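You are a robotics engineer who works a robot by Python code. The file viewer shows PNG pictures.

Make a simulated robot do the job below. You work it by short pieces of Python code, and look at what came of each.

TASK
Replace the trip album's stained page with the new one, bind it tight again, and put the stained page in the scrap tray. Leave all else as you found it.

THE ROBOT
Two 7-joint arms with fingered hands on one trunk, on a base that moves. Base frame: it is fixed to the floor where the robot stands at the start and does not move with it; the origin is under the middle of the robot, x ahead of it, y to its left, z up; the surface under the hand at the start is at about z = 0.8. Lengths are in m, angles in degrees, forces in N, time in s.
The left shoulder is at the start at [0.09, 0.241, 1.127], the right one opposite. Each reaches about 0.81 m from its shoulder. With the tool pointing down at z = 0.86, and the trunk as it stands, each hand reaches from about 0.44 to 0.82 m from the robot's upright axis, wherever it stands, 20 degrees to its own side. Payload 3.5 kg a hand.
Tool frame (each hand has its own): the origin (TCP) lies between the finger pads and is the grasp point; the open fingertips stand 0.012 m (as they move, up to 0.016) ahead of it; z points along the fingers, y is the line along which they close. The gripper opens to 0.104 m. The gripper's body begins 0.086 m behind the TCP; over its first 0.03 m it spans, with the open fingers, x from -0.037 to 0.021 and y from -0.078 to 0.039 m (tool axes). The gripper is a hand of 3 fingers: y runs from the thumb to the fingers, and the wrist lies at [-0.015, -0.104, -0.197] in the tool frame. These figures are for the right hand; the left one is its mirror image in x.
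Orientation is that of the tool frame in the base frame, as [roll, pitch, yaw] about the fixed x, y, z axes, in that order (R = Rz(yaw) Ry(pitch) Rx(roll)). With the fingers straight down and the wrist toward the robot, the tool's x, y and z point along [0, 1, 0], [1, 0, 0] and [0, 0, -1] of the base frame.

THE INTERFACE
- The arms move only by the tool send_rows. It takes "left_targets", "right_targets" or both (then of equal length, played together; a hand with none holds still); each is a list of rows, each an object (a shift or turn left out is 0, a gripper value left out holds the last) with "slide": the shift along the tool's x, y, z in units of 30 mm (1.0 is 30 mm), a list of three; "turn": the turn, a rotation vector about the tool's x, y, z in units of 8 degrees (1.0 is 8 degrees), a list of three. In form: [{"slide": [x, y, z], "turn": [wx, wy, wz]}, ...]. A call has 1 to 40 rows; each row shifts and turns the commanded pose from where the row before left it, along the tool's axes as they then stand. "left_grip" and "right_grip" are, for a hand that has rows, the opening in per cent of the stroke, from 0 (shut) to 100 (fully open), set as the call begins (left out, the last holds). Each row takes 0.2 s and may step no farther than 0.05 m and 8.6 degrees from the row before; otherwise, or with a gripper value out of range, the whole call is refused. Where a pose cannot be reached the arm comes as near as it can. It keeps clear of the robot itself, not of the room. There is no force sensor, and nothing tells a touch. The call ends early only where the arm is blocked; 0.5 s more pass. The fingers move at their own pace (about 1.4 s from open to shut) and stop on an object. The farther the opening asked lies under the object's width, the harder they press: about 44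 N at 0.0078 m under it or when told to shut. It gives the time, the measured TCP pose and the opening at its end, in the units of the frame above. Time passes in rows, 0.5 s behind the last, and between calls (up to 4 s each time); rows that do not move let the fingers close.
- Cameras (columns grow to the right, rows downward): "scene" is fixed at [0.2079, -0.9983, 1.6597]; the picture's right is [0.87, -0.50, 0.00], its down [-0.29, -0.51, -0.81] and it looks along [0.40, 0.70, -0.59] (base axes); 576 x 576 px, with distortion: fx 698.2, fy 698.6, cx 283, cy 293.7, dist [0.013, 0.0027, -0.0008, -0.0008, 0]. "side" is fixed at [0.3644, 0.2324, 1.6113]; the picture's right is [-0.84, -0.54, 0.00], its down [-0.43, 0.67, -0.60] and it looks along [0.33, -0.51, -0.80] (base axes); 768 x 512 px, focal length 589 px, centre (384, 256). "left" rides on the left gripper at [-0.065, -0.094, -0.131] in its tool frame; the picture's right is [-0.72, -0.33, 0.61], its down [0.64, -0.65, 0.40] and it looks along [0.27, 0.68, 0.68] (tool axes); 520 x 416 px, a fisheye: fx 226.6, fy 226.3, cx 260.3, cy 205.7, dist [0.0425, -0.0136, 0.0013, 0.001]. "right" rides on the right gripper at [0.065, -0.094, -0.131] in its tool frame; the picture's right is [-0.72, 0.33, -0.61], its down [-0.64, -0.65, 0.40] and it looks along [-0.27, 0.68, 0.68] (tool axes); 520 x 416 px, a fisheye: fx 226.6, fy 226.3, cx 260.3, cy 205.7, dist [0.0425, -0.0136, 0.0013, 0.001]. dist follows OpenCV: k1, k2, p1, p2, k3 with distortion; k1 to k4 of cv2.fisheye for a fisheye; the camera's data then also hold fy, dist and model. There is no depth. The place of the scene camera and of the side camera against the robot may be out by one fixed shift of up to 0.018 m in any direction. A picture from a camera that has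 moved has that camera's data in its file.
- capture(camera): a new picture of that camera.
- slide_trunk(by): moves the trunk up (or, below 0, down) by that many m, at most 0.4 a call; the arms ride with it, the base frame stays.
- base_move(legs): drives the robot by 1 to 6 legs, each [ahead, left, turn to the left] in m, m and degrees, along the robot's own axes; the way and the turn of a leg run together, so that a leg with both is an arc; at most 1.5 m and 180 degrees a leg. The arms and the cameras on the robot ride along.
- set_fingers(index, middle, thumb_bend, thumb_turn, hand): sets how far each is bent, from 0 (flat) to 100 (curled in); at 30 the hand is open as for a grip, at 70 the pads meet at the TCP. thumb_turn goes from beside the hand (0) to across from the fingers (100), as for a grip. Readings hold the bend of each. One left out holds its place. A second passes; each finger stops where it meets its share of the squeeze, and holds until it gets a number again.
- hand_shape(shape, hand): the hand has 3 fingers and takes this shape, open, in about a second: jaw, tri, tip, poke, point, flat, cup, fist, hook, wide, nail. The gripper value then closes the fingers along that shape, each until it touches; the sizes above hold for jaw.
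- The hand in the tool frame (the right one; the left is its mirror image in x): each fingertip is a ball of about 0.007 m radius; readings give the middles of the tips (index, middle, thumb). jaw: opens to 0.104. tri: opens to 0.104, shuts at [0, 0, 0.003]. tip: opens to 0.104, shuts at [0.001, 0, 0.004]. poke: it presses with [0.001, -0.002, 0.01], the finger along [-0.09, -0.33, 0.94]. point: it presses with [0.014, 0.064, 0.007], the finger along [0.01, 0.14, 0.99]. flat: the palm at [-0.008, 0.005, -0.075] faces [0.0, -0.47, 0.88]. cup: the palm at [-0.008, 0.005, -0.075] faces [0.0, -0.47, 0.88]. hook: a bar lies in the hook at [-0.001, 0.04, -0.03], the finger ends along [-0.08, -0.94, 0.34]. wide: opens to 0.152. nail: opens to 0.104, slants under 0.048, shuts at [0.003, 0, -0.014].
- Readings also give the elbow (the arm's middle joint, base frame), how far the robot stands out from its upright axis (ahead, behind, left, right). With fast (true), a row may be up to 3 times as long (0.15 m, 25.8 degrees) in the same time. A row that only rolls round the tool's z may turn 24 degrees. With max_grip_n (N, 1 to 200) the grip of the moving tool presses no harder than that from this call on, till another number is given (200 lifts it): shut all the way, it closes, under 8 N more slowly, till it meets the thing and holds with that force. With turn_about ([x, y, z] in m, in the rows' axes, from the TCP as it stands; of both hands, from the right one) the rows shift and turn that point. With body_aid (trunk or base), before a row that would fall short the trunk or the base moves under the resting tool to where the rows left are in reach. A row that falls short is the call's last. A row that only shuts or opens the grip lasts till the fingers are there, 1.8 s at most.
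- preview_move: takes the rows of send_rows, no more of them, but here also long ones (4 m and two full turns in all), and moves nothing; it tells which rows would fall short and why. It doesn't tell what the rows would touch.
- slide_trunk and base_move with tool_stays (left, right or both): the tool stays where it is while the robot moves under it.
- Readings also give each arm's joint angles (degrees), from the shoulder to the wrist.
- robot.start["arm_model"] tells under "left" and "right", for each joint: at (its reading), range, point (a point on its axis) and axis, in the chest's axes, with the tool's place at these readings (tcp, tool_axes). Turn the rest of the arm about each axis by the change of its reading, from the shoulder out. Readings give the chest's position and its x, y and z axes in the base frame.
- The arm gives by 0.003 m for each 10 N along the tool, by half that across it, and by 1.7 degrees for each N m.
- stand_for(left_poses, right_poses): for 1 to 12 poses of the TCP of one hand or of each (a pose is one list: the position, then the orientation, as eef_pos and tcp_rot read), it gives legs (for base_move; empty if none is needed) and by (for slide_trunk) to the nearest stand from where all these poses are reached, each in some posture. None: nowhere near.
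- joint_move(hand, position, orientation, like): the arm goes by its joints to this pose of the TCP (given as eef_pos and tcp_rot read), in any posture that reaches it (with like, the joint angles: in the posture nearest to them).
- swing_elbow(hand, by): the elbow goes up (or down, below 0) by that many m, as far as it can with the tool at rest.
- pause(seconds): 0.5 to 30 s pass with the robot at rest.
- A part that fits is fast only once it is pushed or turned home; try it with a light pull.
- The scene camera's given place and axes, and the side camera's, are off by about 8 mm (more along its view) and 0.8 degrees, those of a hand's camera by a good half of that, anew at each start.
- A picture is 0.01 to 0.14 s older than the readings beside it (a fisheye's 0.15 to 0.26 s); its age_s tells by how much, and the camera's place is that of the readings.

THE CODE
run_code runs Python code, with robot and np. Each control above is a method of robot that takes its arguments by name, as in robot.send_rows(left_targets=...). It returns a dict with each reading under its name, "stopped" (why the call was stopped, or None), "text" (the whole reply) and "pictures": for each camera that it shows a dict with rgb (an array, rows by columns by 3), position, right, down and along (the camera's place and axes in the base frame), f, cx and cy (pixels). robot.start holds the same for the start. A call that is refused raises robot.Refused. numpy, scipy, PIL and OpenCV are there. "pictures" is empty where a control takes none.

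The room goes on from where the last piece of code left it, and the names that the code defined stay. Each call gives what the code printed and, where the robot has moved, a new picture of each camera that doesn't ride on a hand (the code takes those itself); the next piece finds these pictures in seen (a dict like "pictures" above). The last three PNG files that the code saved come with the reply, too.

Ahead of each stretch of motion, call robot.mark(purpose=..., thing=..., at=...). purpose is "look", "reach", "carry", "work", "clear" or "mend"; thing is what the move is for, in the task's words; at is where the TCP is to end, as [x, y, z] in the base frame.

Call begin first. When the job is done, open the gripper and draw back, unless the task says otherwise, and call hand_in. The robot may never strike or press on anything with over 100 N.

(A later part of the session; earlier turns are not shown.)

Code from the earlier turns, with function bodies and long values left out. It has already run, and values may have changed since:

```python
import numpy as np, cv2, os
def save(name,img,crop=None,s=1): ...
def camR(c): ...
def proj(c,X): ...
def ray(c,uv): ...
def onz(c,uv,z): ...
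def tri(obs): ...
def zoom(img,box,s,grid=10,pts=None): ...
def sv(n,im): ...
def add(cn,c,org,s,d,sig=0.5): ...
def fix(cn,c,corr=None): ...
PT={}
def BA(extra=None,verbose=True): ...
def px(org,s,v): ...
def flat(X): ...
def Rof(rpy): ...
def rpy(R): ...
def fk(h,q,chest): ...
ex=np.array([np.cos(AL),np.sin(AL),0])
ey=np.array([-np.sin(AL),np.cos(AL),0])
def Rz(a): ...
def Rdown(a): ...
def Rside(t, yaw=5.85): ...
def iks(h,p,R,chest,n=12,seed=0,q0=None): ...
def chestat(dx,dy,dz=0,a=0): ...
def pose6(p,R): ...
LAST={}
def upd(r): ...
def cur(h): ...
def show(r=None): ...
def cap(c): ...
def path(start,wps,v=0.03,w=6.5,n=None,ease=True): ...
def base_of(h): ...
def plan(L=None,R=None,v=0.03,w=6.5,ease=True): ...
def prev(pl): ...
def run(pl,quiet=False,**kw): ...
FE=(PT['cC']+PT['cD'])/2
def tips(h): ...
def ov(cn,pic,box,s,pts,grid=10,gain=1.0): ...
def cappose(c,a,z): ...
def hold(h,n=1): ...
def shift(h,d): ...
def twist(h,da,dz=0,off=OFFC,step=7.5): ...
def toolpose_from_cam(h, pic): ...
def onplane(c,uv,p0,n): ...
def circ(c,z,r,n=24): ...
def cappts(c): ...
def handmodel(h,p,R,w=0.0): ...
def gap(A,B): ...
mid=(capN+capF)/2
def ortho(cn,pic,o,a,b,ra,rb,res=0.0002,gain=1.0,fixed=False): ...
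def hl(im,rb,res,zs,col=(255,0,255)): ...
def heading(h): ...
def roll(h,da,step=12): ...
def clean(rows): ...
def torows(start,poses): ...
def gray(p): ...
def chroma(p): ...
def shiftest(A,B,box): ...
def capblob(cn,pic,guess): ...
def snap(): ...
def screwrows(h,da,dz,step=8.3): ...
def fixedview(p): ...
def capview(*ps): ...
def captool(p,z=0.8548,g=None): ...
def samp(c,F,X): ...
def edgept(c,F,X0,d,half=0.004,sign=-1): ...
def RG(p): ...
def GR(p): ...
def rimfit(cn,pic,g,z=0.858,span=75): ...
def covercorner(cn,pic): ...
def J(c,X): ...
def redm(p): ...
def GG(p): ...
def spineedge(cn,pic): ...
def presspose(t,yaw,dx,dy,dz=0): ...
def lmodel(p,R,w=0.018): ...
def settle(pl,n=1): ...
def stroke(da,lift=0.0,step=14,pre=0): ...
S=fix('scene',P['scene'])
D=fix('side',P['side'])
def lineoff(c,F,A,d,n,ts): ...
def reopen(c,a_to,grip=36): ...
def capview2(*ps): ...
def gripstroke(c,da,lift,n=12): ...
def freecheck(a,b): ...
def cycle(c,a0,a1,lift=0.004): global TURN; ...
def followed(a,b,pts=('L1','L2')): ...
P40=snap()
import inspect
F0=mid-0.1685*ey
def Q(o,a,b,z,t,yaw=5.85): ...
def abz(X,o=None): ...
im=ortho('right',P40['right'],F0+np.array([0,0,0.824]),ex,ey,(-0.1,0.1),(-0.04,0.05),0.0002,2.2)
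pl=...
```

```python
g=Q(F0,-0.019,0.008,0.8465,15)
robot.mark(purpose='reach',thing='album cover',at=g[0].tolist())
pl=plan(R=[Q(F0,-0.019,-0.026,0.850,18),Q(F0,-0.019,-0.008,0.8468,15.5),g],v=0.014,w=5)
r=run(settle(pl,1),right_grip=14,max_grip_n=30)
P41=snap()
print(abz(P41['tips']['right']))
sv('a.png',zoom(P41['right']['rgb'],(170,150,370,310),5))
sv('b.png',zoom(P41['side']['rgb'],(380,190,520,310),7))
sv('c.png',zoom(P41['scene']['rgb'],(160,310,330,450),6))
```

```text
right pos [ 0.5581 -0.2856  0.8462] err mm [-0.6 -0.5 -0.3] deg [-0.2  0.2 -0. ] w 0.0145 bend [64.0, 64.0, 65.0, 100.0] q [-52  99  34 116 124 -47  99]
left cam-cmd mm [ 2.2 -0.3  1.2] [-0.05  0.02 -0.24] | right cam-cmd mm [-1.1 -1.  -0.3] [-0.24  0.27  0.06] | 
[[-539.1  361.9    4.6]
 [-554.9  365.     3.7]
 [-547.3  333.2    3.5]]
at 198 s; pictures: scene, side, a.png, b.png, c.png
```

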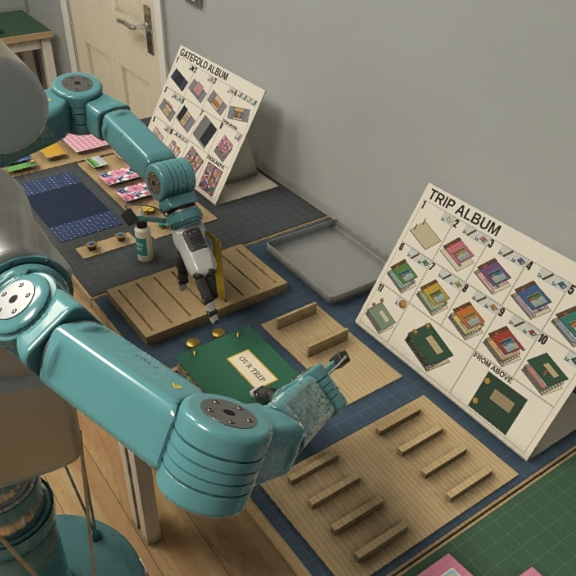

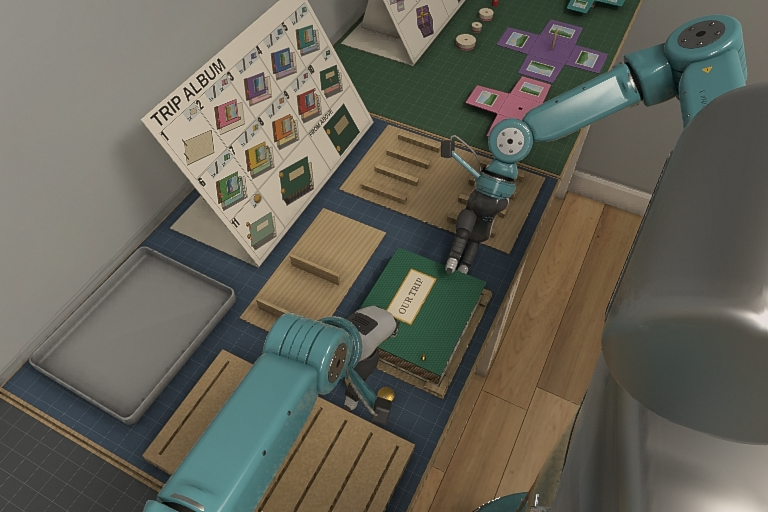

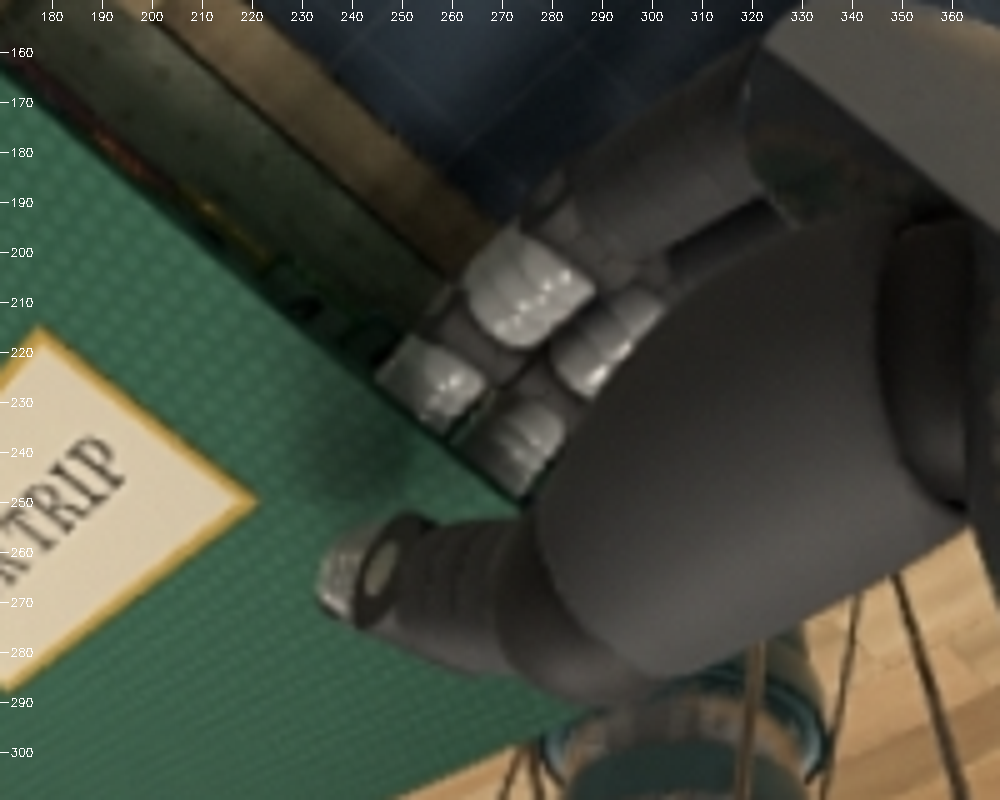

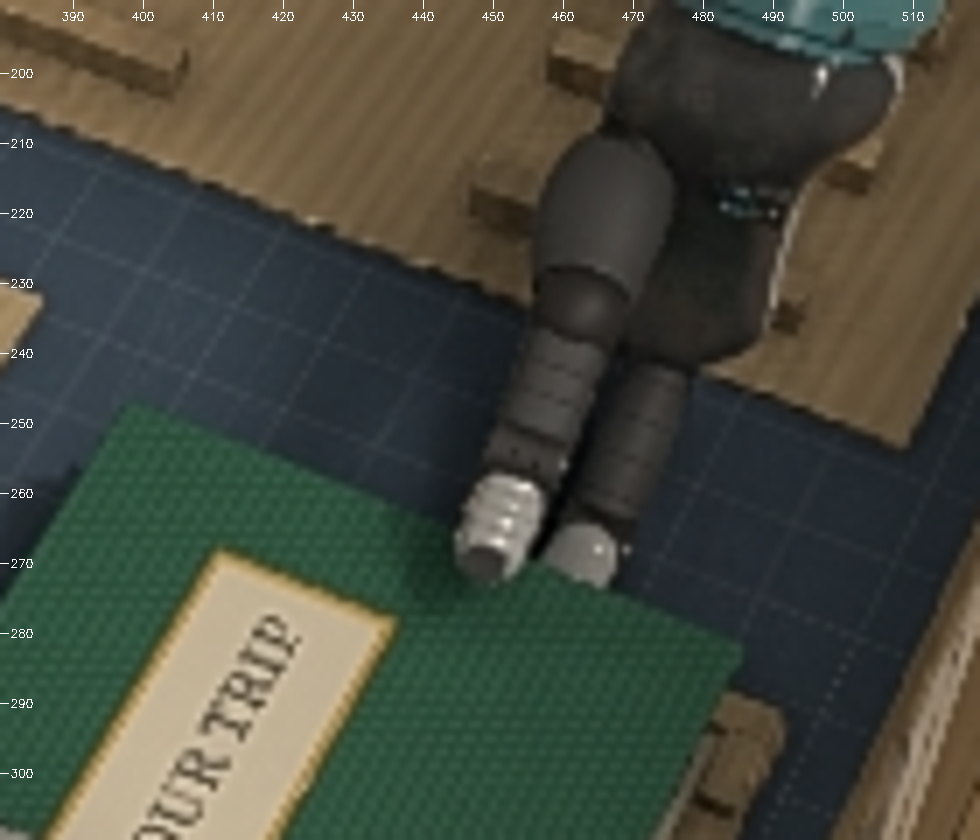

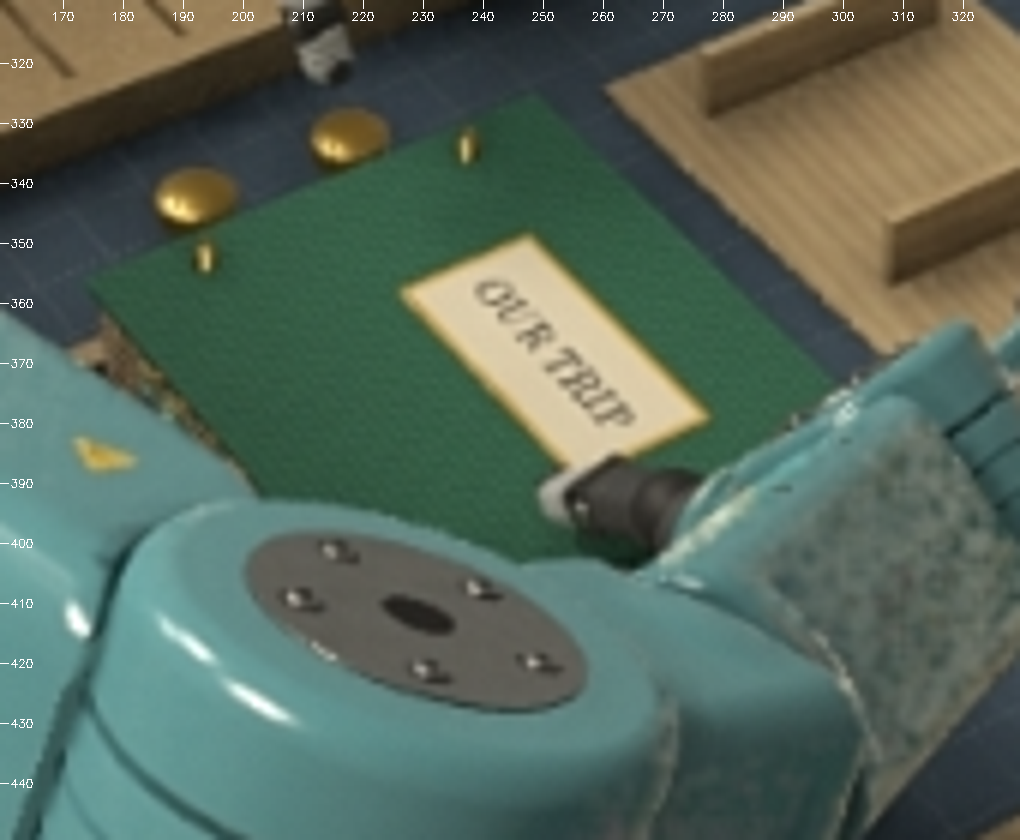

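```python
g=Q(F0,-0.019,0.0095,0.8575,5)
robot.mark(purpose='reach',thing='album cover',at=g[0].tolist())
pl=plan(R=[g],v=0.005,w=4)
r=run(pl)
r=run({'right':[g]*2},right_grip=0,max_grip_n=35)
P42=snap()
print(abz(tips('right')),P42['tips']['right'])
sv('a.png',zoom(P42['right']['rgb'],(60,110,360,400),3.3))
sv('b.png',zoom(P42['side']['rgb'],(350,210,520,410),5))
sv('c.png',zoom(P42['left']['rgb'],(210,90,380,280),5))
```

```text
right pos [ 0.5582 -0.2845  0.8587] err mm [-0.4 -0.9  1.2] deg [-0.   0.1  0. ] w 0.0146 bend [64.0, 64.0, 65.0, 100.0] q [-57  98  36 111 140 -48  82]
right pos [ 0.5582 -0.2849  0.8584] err mm [-0.4 -1.3  0.9] deg [-0.1  0.2 -0. ] w 0.0007 bend [70.0, 70.0, 71.0, 100.0] q [-57  98  36 111 140 -48  83]
left cam-cmd mm [ 2.3 -0.3  1.3] [-0.05  0.03 -0.23] | right cam-cmd mm [-1.5 -0.8 -0.8] [-0.25  0.16  0.17] | 
[[-13.4  11.9 851.2]
 [-26.6  11.4 850.8]
 [-19.   10.2 863.2]] [[ 0.0061  0.0068  0.0043]
 [-0.0071  0.0073  0.0038]
 [ 0.0005 -0.005   0.0015]]
Traceback (most recent call last):
  File "code68", line 8, in <module>
    sv('a.png',zoom(P42['right']['rgb'],(60,110,360,400),3.3))
               ~~~~^^^^^^^^^^^^^^^^^^^^^^^^^^^^^^^^^^^^^^^^^^
  File "code4", line 43, in zoom
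    im=np.array(Image.fromarray(img).crop(box).resize(((x1-x0)*s,(y1-y0)*s),Image.BICUBIC))
                ~~~~~~~~~~~~~~~~~~~~~~~~~~~~~~~~~~~~~^^^^^^^^^^^^^^^^^^^^^^^^^^^^^^^^^^^^^
TypeError: 'float' object cannot be interpreted as an integer
at 201 s; pictures: scene, side
```

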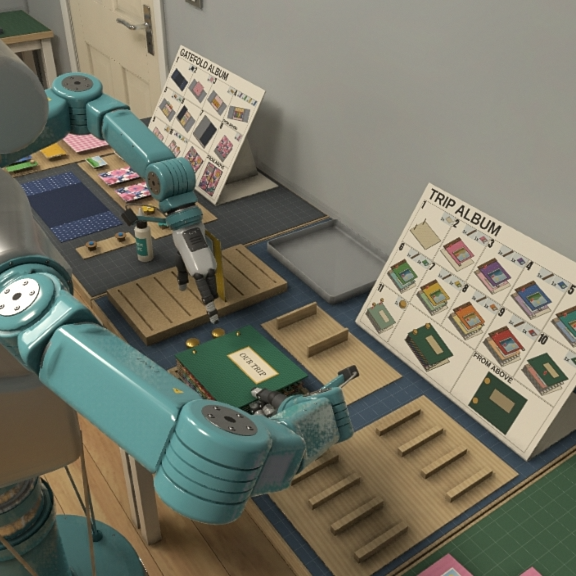

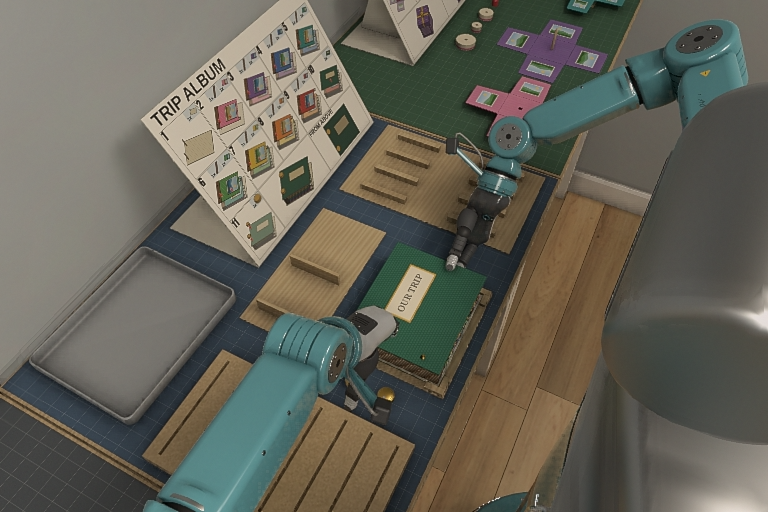

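```python
sv('a.png',zoom(P42['right']['rgb'],(60,110,360,400),3))
sv('b.png',zoom(P42['side']['rgb'],(350,210,520,410),5))
sv('c.png',zoom(P42['left']['rgb'],(210,90,380,280),5))
```

```text
at 201 s; pictures: a.png, b.png, c.png
```

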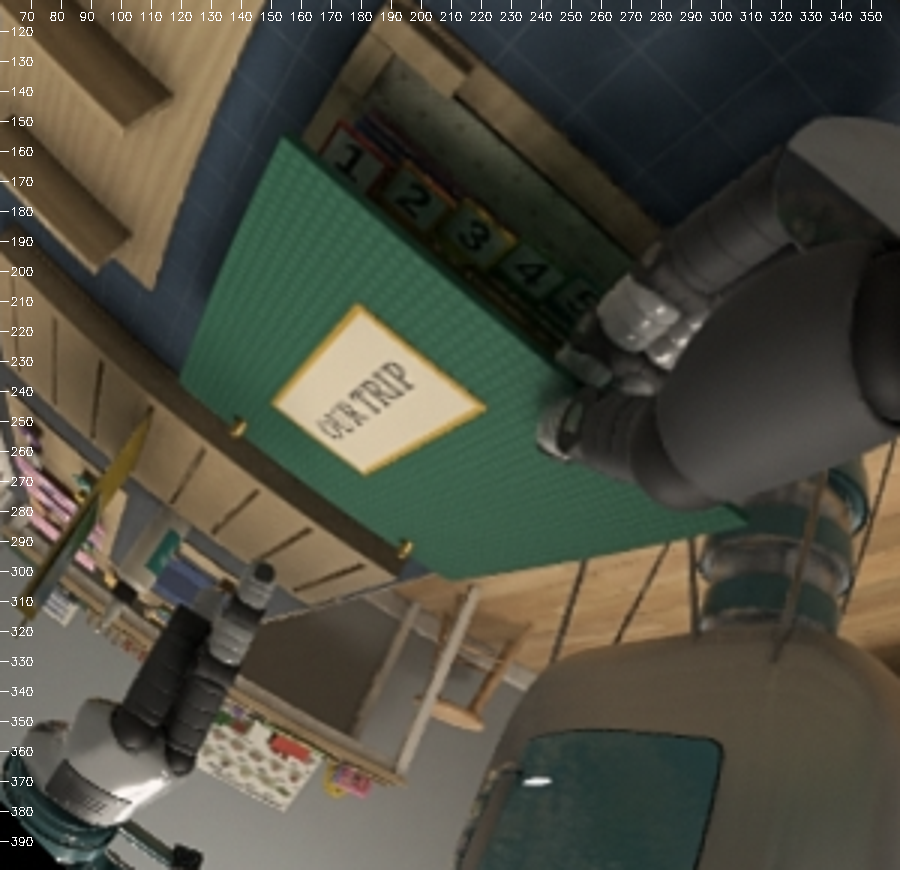

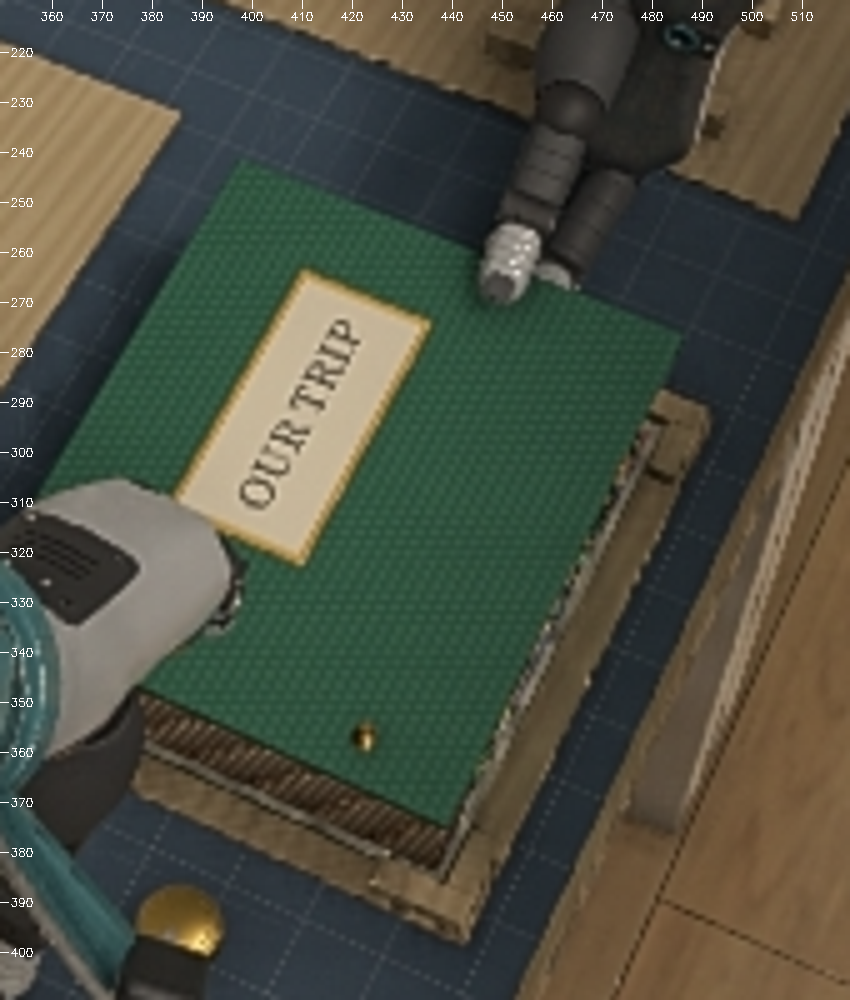

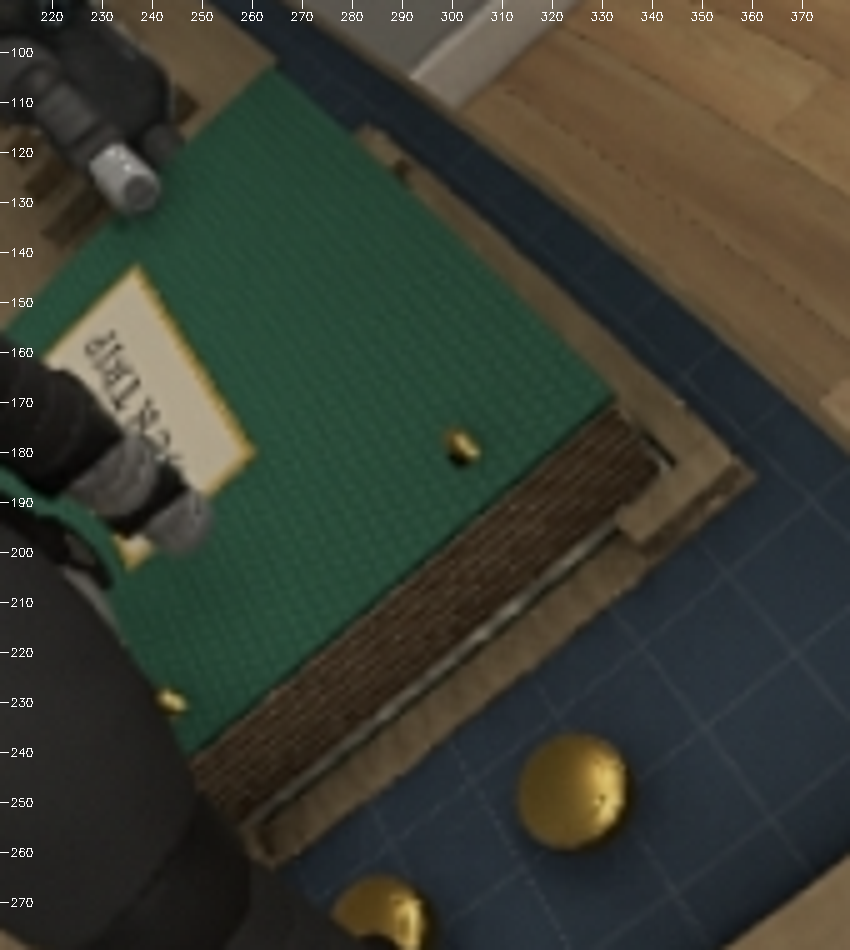

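```python
g=Q(F0,-0.019,0.009,0.868,-2)
robot.mark(purpose='carry',thing='album cover',at=g[0].tolist())
pl=plan(R=[g],v=0.003,w=1.8)
r=run(settle(pl,1))
P43=snap()
print(abz(tips('right')),P43['tips']['right'])
sv('a.png',zoom(P43['right']['rgb'],(60,110,360,400),3))
sv('b.png',zoom(P43['side']['rgb'],(350,210,520,410),5))
sv('c.png',zoom(P43['left']['rgb'],(210,90,380,280),5))
```

```text
right pos [ 0.5575 -0.2846  0.8682] err mm [-1.1 -0.5  0.2] deg [0.2 0.1 0. ] w 0.0005 bend [70.0, 70.0, 71.0, 100.0] q [-59  99  35 107 152 -50  71]
left cam-cmd mm [ 2.3 -0.3  1.2] [-0.05  0.03 -0.24] | right cam-cmd mm [-2.1 -0.9 -0.4] [0.08 0.14 0.26] | 
[[-14.1  13.2 861.6]
 [-27.7  12.1 861.8]
 [-19.7   9.9 873.3]] [[ 0.0061  0.0068  0.0043]
 [-0.0075  0.0065  0.0032]
 [ 0.0005 -0.005   0.0015]]
at 203 s; pictures: scene, side, a.png, b.png, c.png
```

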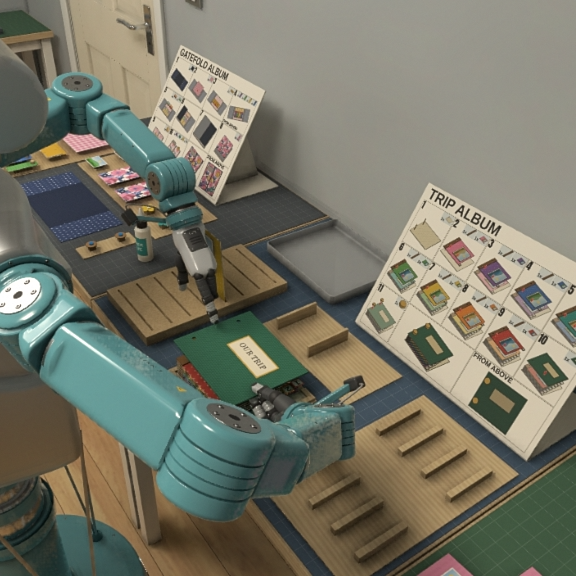

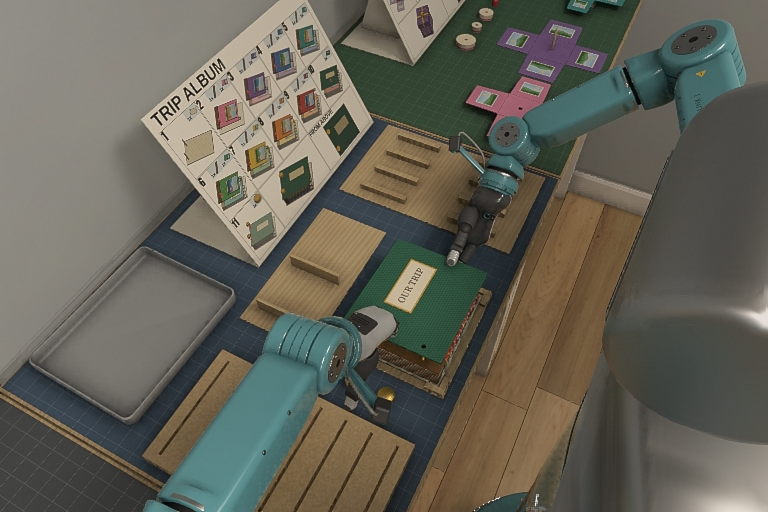

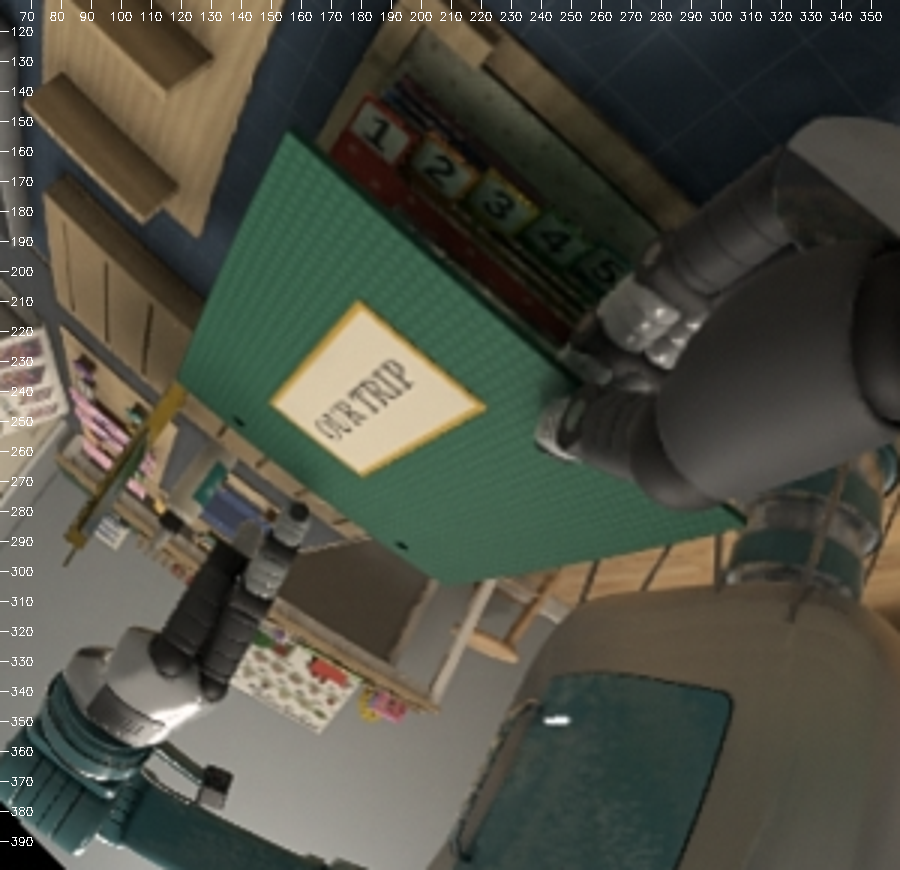

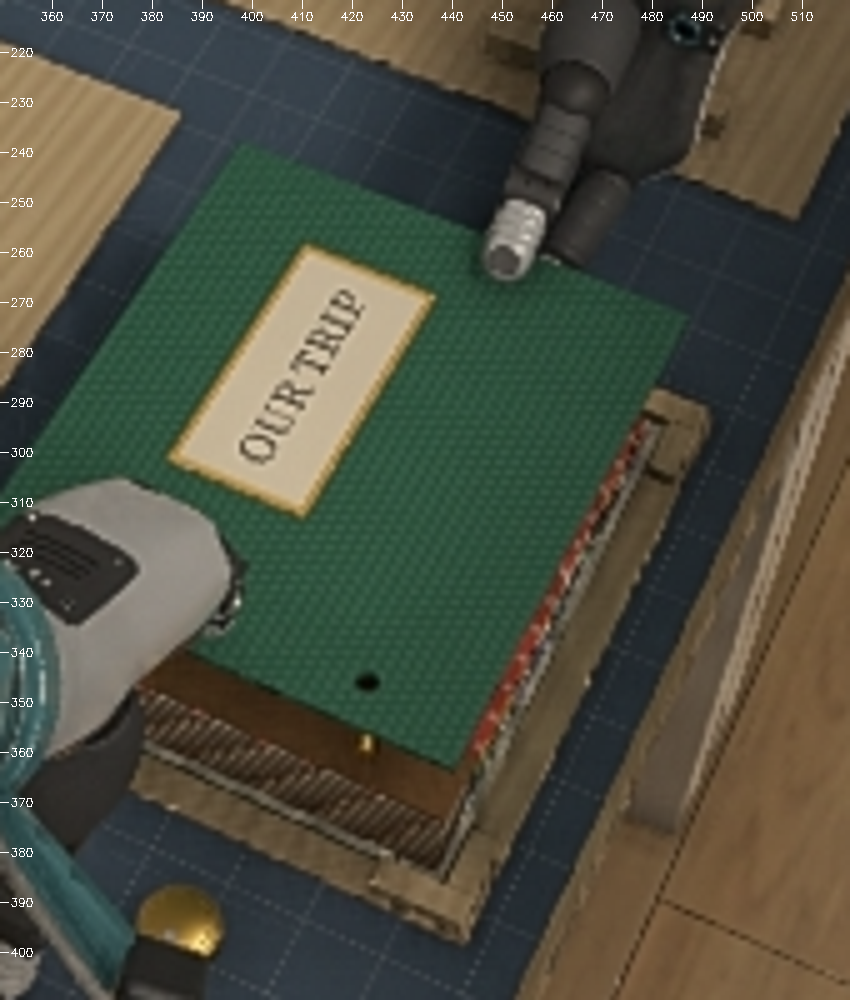

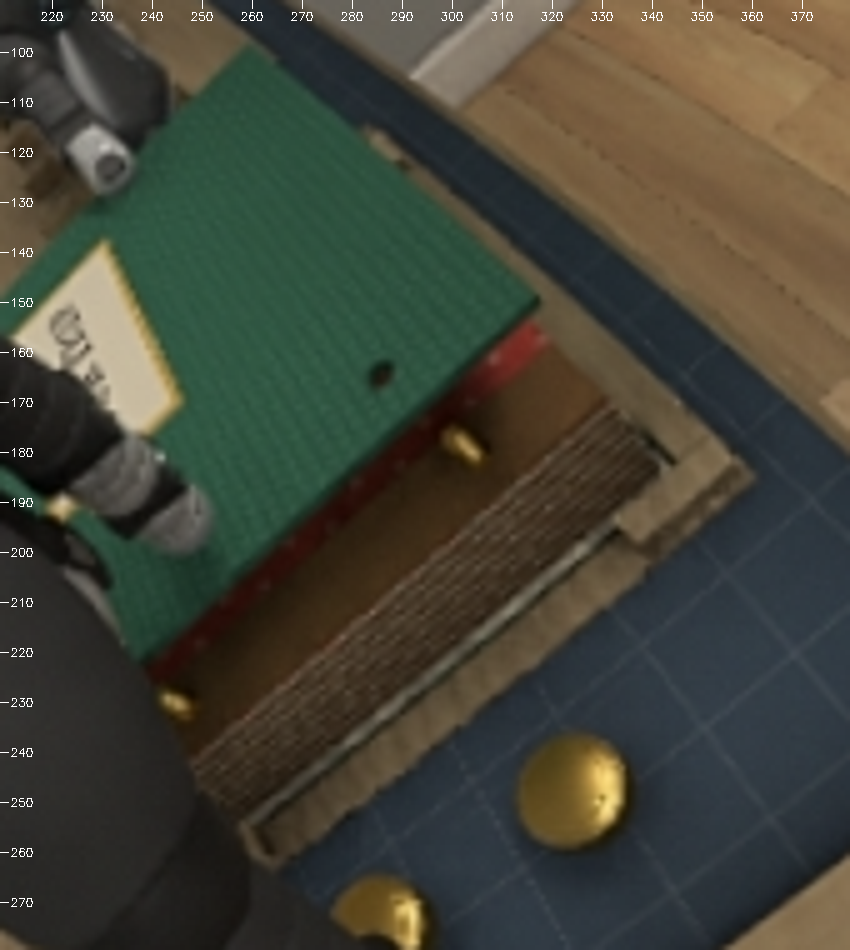

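```python
def blob(pic,uv,r=5,dark=True,ch=None):
    im=pic['rgb'].astype(float); g=im.mean(2) if ch is None else ch(im)
    u0,v0=int(round(uv[0])),int(round(uv[1])); w=g[v0-r:v0+r+1,u0-r:u0+r+1]
    bg=np.median(np.r_[w[0],w[-1],w[:,0],w[:,-1]]); d=(bg-w) if dark else (w-bg)
    d=np.clip(d-0.3*d.max(),0,None); vv,uu=np.mgrid[-r:r+1,-r:r+1]
    return np.array([u0+(d*uu).sum()/d.sum(),v0+(d*vv).sum()/d.sum()])
C=lambda P,c: fix(c,P[c])
gch=lambda im: im[...,1]
o=[(C(P43,'left'),blob(P43['left'],(285.3,164),5,ch=gch)),(C(P43,'side'),blob(P43['side'],(423,345.5),5,ch=gch)),(C(P43,'right'),blob(P43['right'],(193.3,291.2),4,ch=gch))]
print([x[1] for x in o]); X,res=tri(o); print(abz(X),res)
sv('a.png',zoom(P43['side']['rgb'],(10,220,300,440),4,grid=20))
sv('b.png',zoom(P43['scene']['rgb'],(250,200,420,380),6))
sv('c.png',zoom(P43['scene']['rgb'],(160,300,330,440),6))
```

```text
[array([285.7097, 164.3729]), array([423.0891, 346.0817]), array([192.4974, 292.4488])]
[[-44.2 170.3 880.1]] [[0.3, -1.5], [0.5, 0.4], [-1.3, -1.0]]
at 203 s; pictures: a.png, b.png, c.png
```

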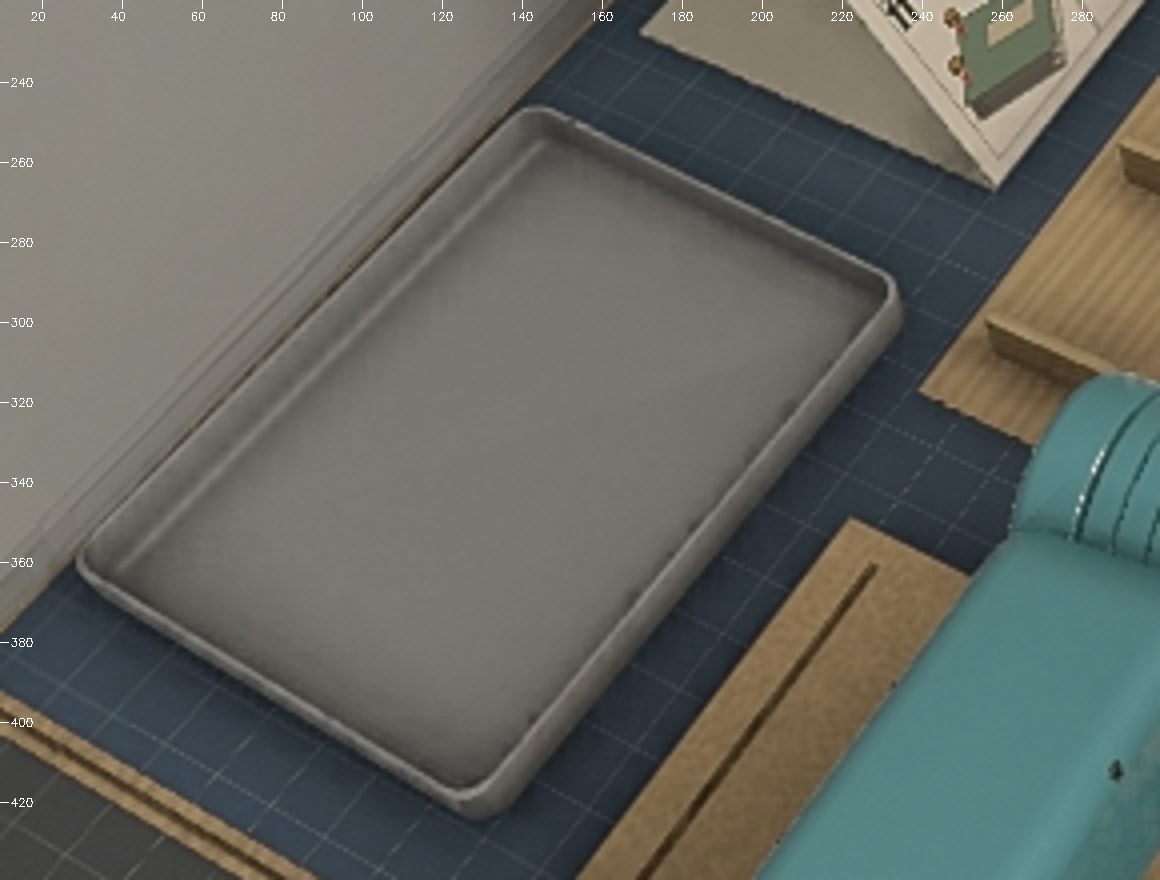

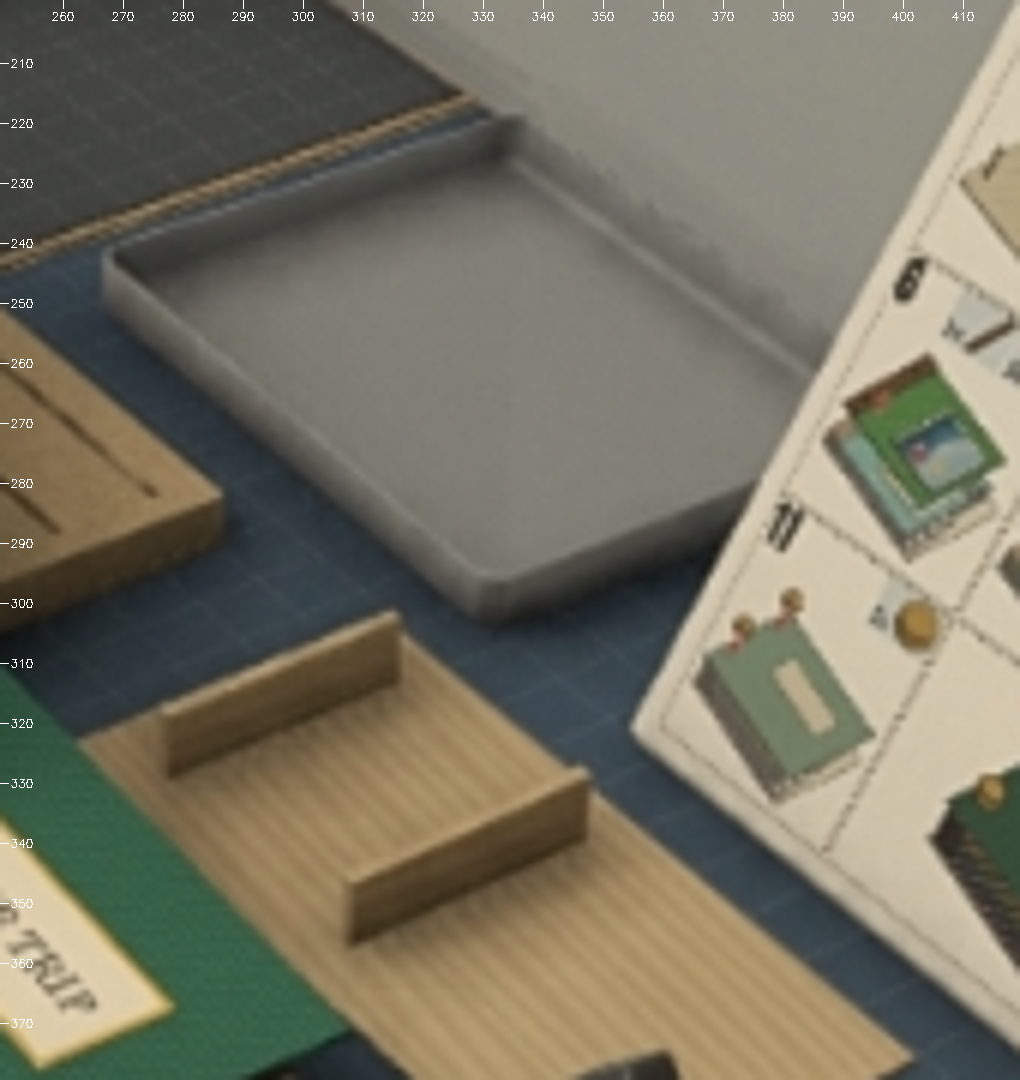

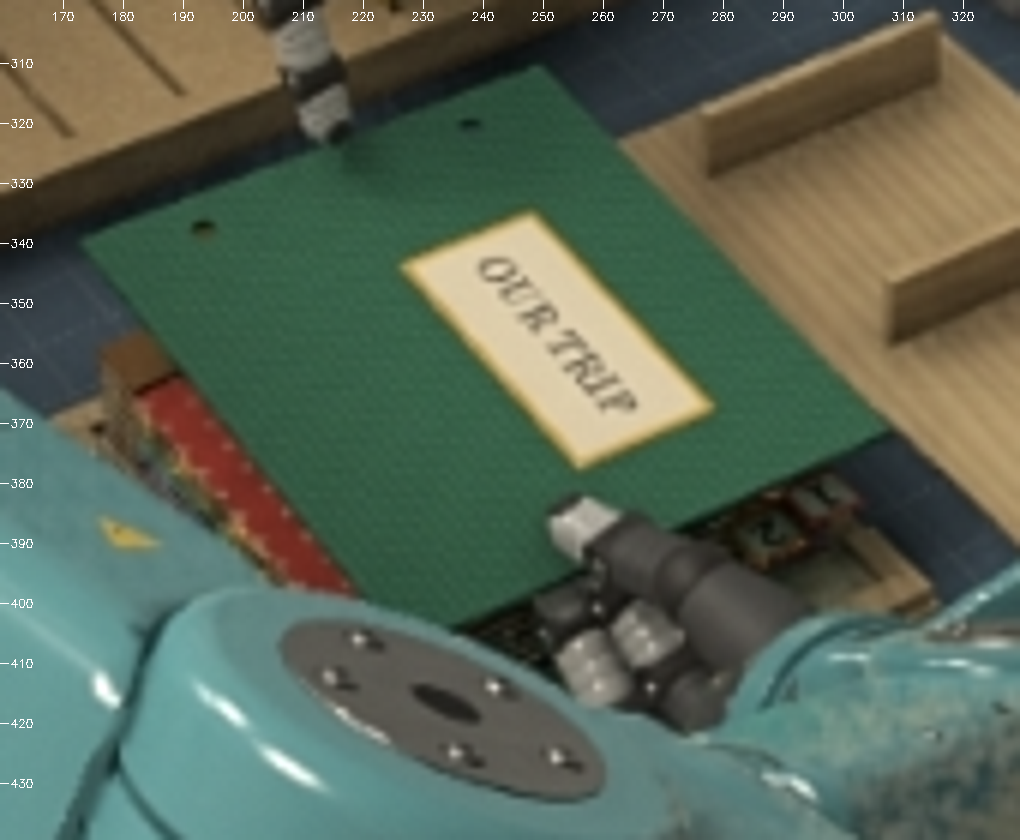

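```python
for n,a,b in [('tNR',(232.5,289),(331.5,295)),('tNL',(125,417.5),(267.5,242)),('tFL',(29.5,359.5),(334.5,219))]:
    X,res=tri([(D,np.array(a)),(S,np.array(b))]); PT[n]=X; print(n,np.round(X,4),abz(X),res)
PT['tFR']=onz(D,np.array([143.,246.]),0.823); print(PT['tFR'],abz(PT['tFR']))
o=[(C(P43,'left'),np.array([285.7,164.4])),(C(P43,'side'),np.array([423.1,346.1])),(C(P43,'scene'),blob(P43['scene'],(193,337),4,ch=gch))]
X,res=tri(o); print(abz(X),res)
aC=0.165
g=Q(F0,aC,0.055,0.8475,8)
robot.mark(purpose='carry',thing='album cover',at=g[0].tolist())
pl=plan(R=[Q(F0,0.02,0.008,0.867,0.5),Q(F0,0.11,0.016,0.865,1.5),Q(F0,aC-0.004,0.050,0.859,4),g],v=0.024,w=2)
r=run(settle(pl,1))
P44=snap()
sv('a.png',zoom(P44['right']['rgb'],(60,110,360,400),3))
sv('b.png',zoom(P44['side']['rgb'],(220,180,520,410),4))
sv('c.png',zoom(P44['scene']['rgb'],(160,270,420,440),4))
```

```text
tNR [ 0.8385 -0.0744  0.8267] [[280.8 189.1 826.7]] [[0.8, 0.9], [0.7, -0.6]]
tNL [0.8212 0.1691 0.8227] [[288.3 433.1 822.7]] [[0.9, 0.9], [0.6, -0.5]]
tFL [1.0081 0.1836 0.8236] [[475.8 428.5 823.6]] [[0.6, 0.6], [0.4, -0.4]]
[ 1.0304 -0.06    0.823 ] [[473.1 183.8 823. ]]
[[-43.5 171.  880.2]] [[0.0, -0.7], [-0.1, 0.5], [0.4, -0.0]]
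right pos [ 0.6566 -0.2712  0.8678] err mm [-80.4 -51.6  20.3] deg [ 6.6  0.6 -0.1] w 0.0002 bend [70.0, 70.0, 71.0, 100.0] q [-67 118  42  88 165 -54  68]
left cam-cmd mm [ 1.5 -0.3 -0.1] [-0.02  0.05 -0.17] | right cam-cmd mm [-79.1 -52.9  19.6] [6.7  0.67 0.03] |
at 205 s; pictures: scene, side, a.png, b.png, c.png
```

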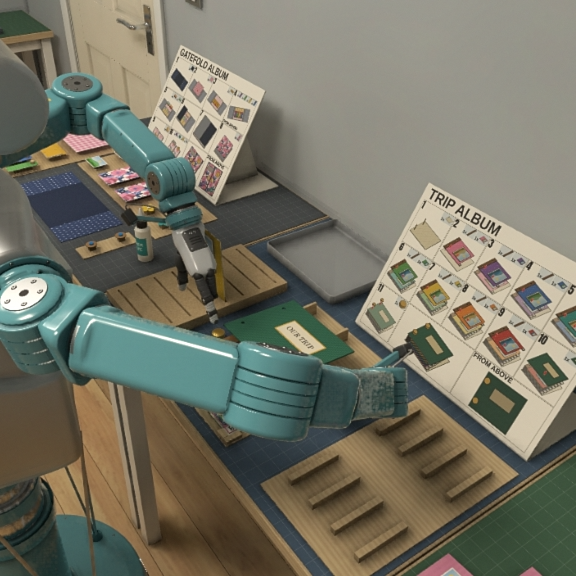

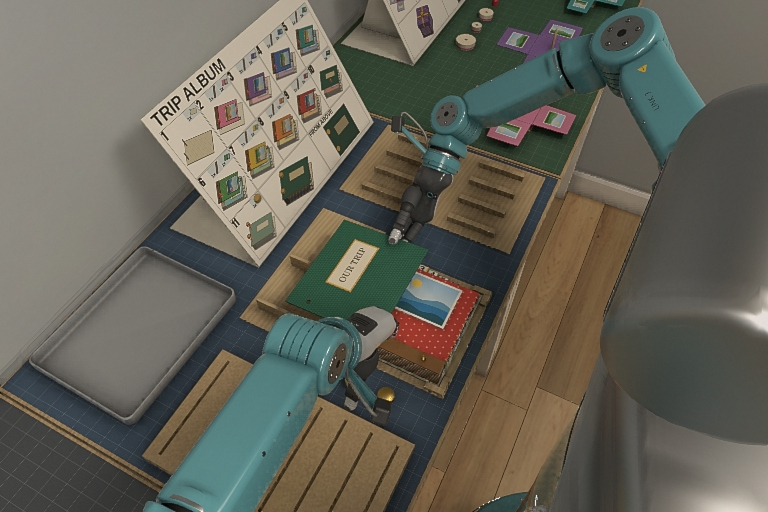

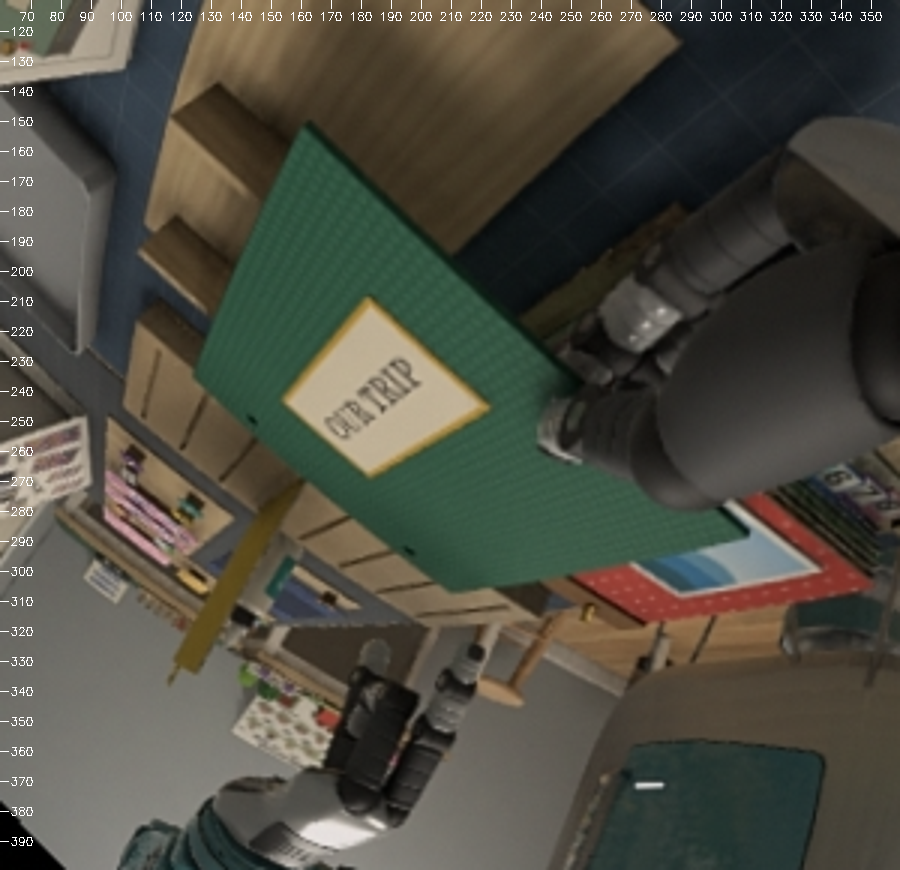

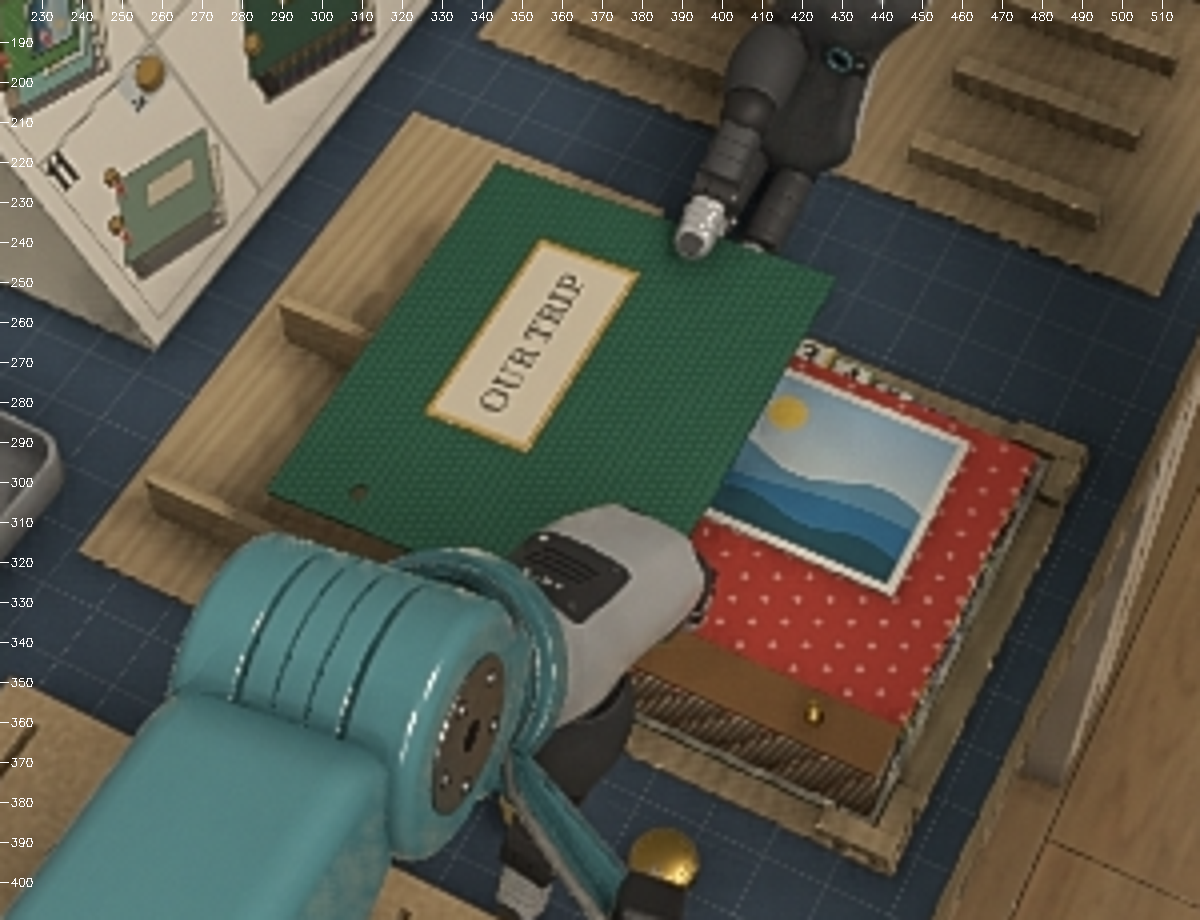

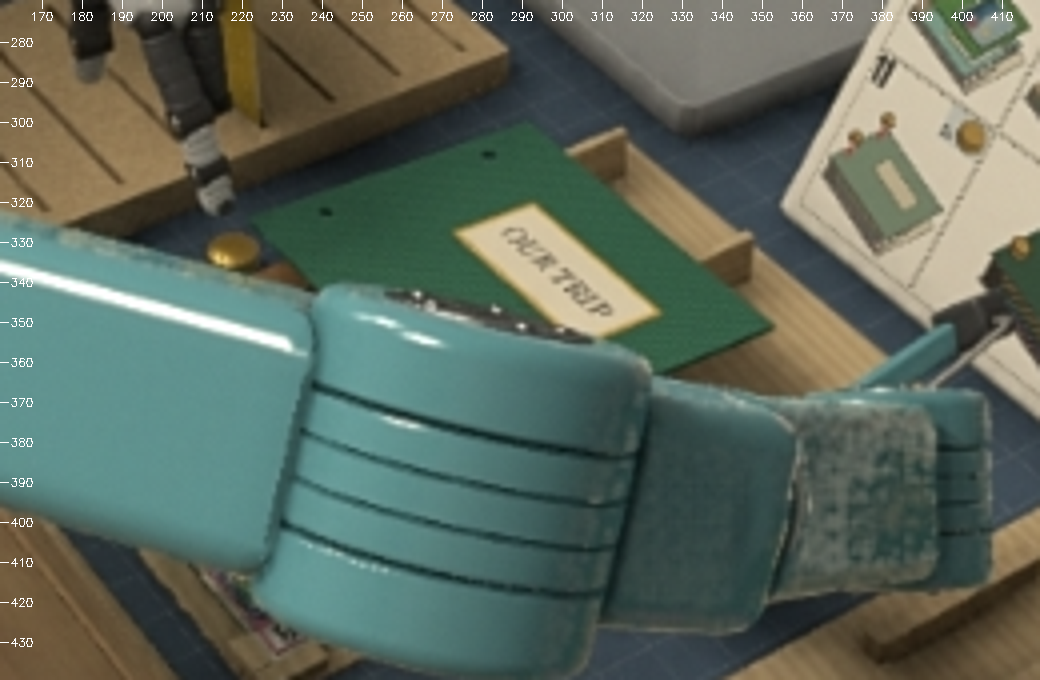

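```python
print(LAST['text'])
for j in robot.start['arm_model']['right']['joints'] if 'joints' in robot.start['arm_model']['right'] else [robot.start['arm_model']['right']]: print(j)
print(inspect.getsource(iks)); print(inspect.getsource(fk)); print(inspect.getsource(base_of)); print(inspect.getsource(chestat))
```

```text
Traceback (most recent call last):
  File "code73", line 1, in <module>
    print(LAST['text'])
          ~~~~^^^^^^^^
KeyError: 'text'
at 205 s; pictures: none, as the robot has not moved
```

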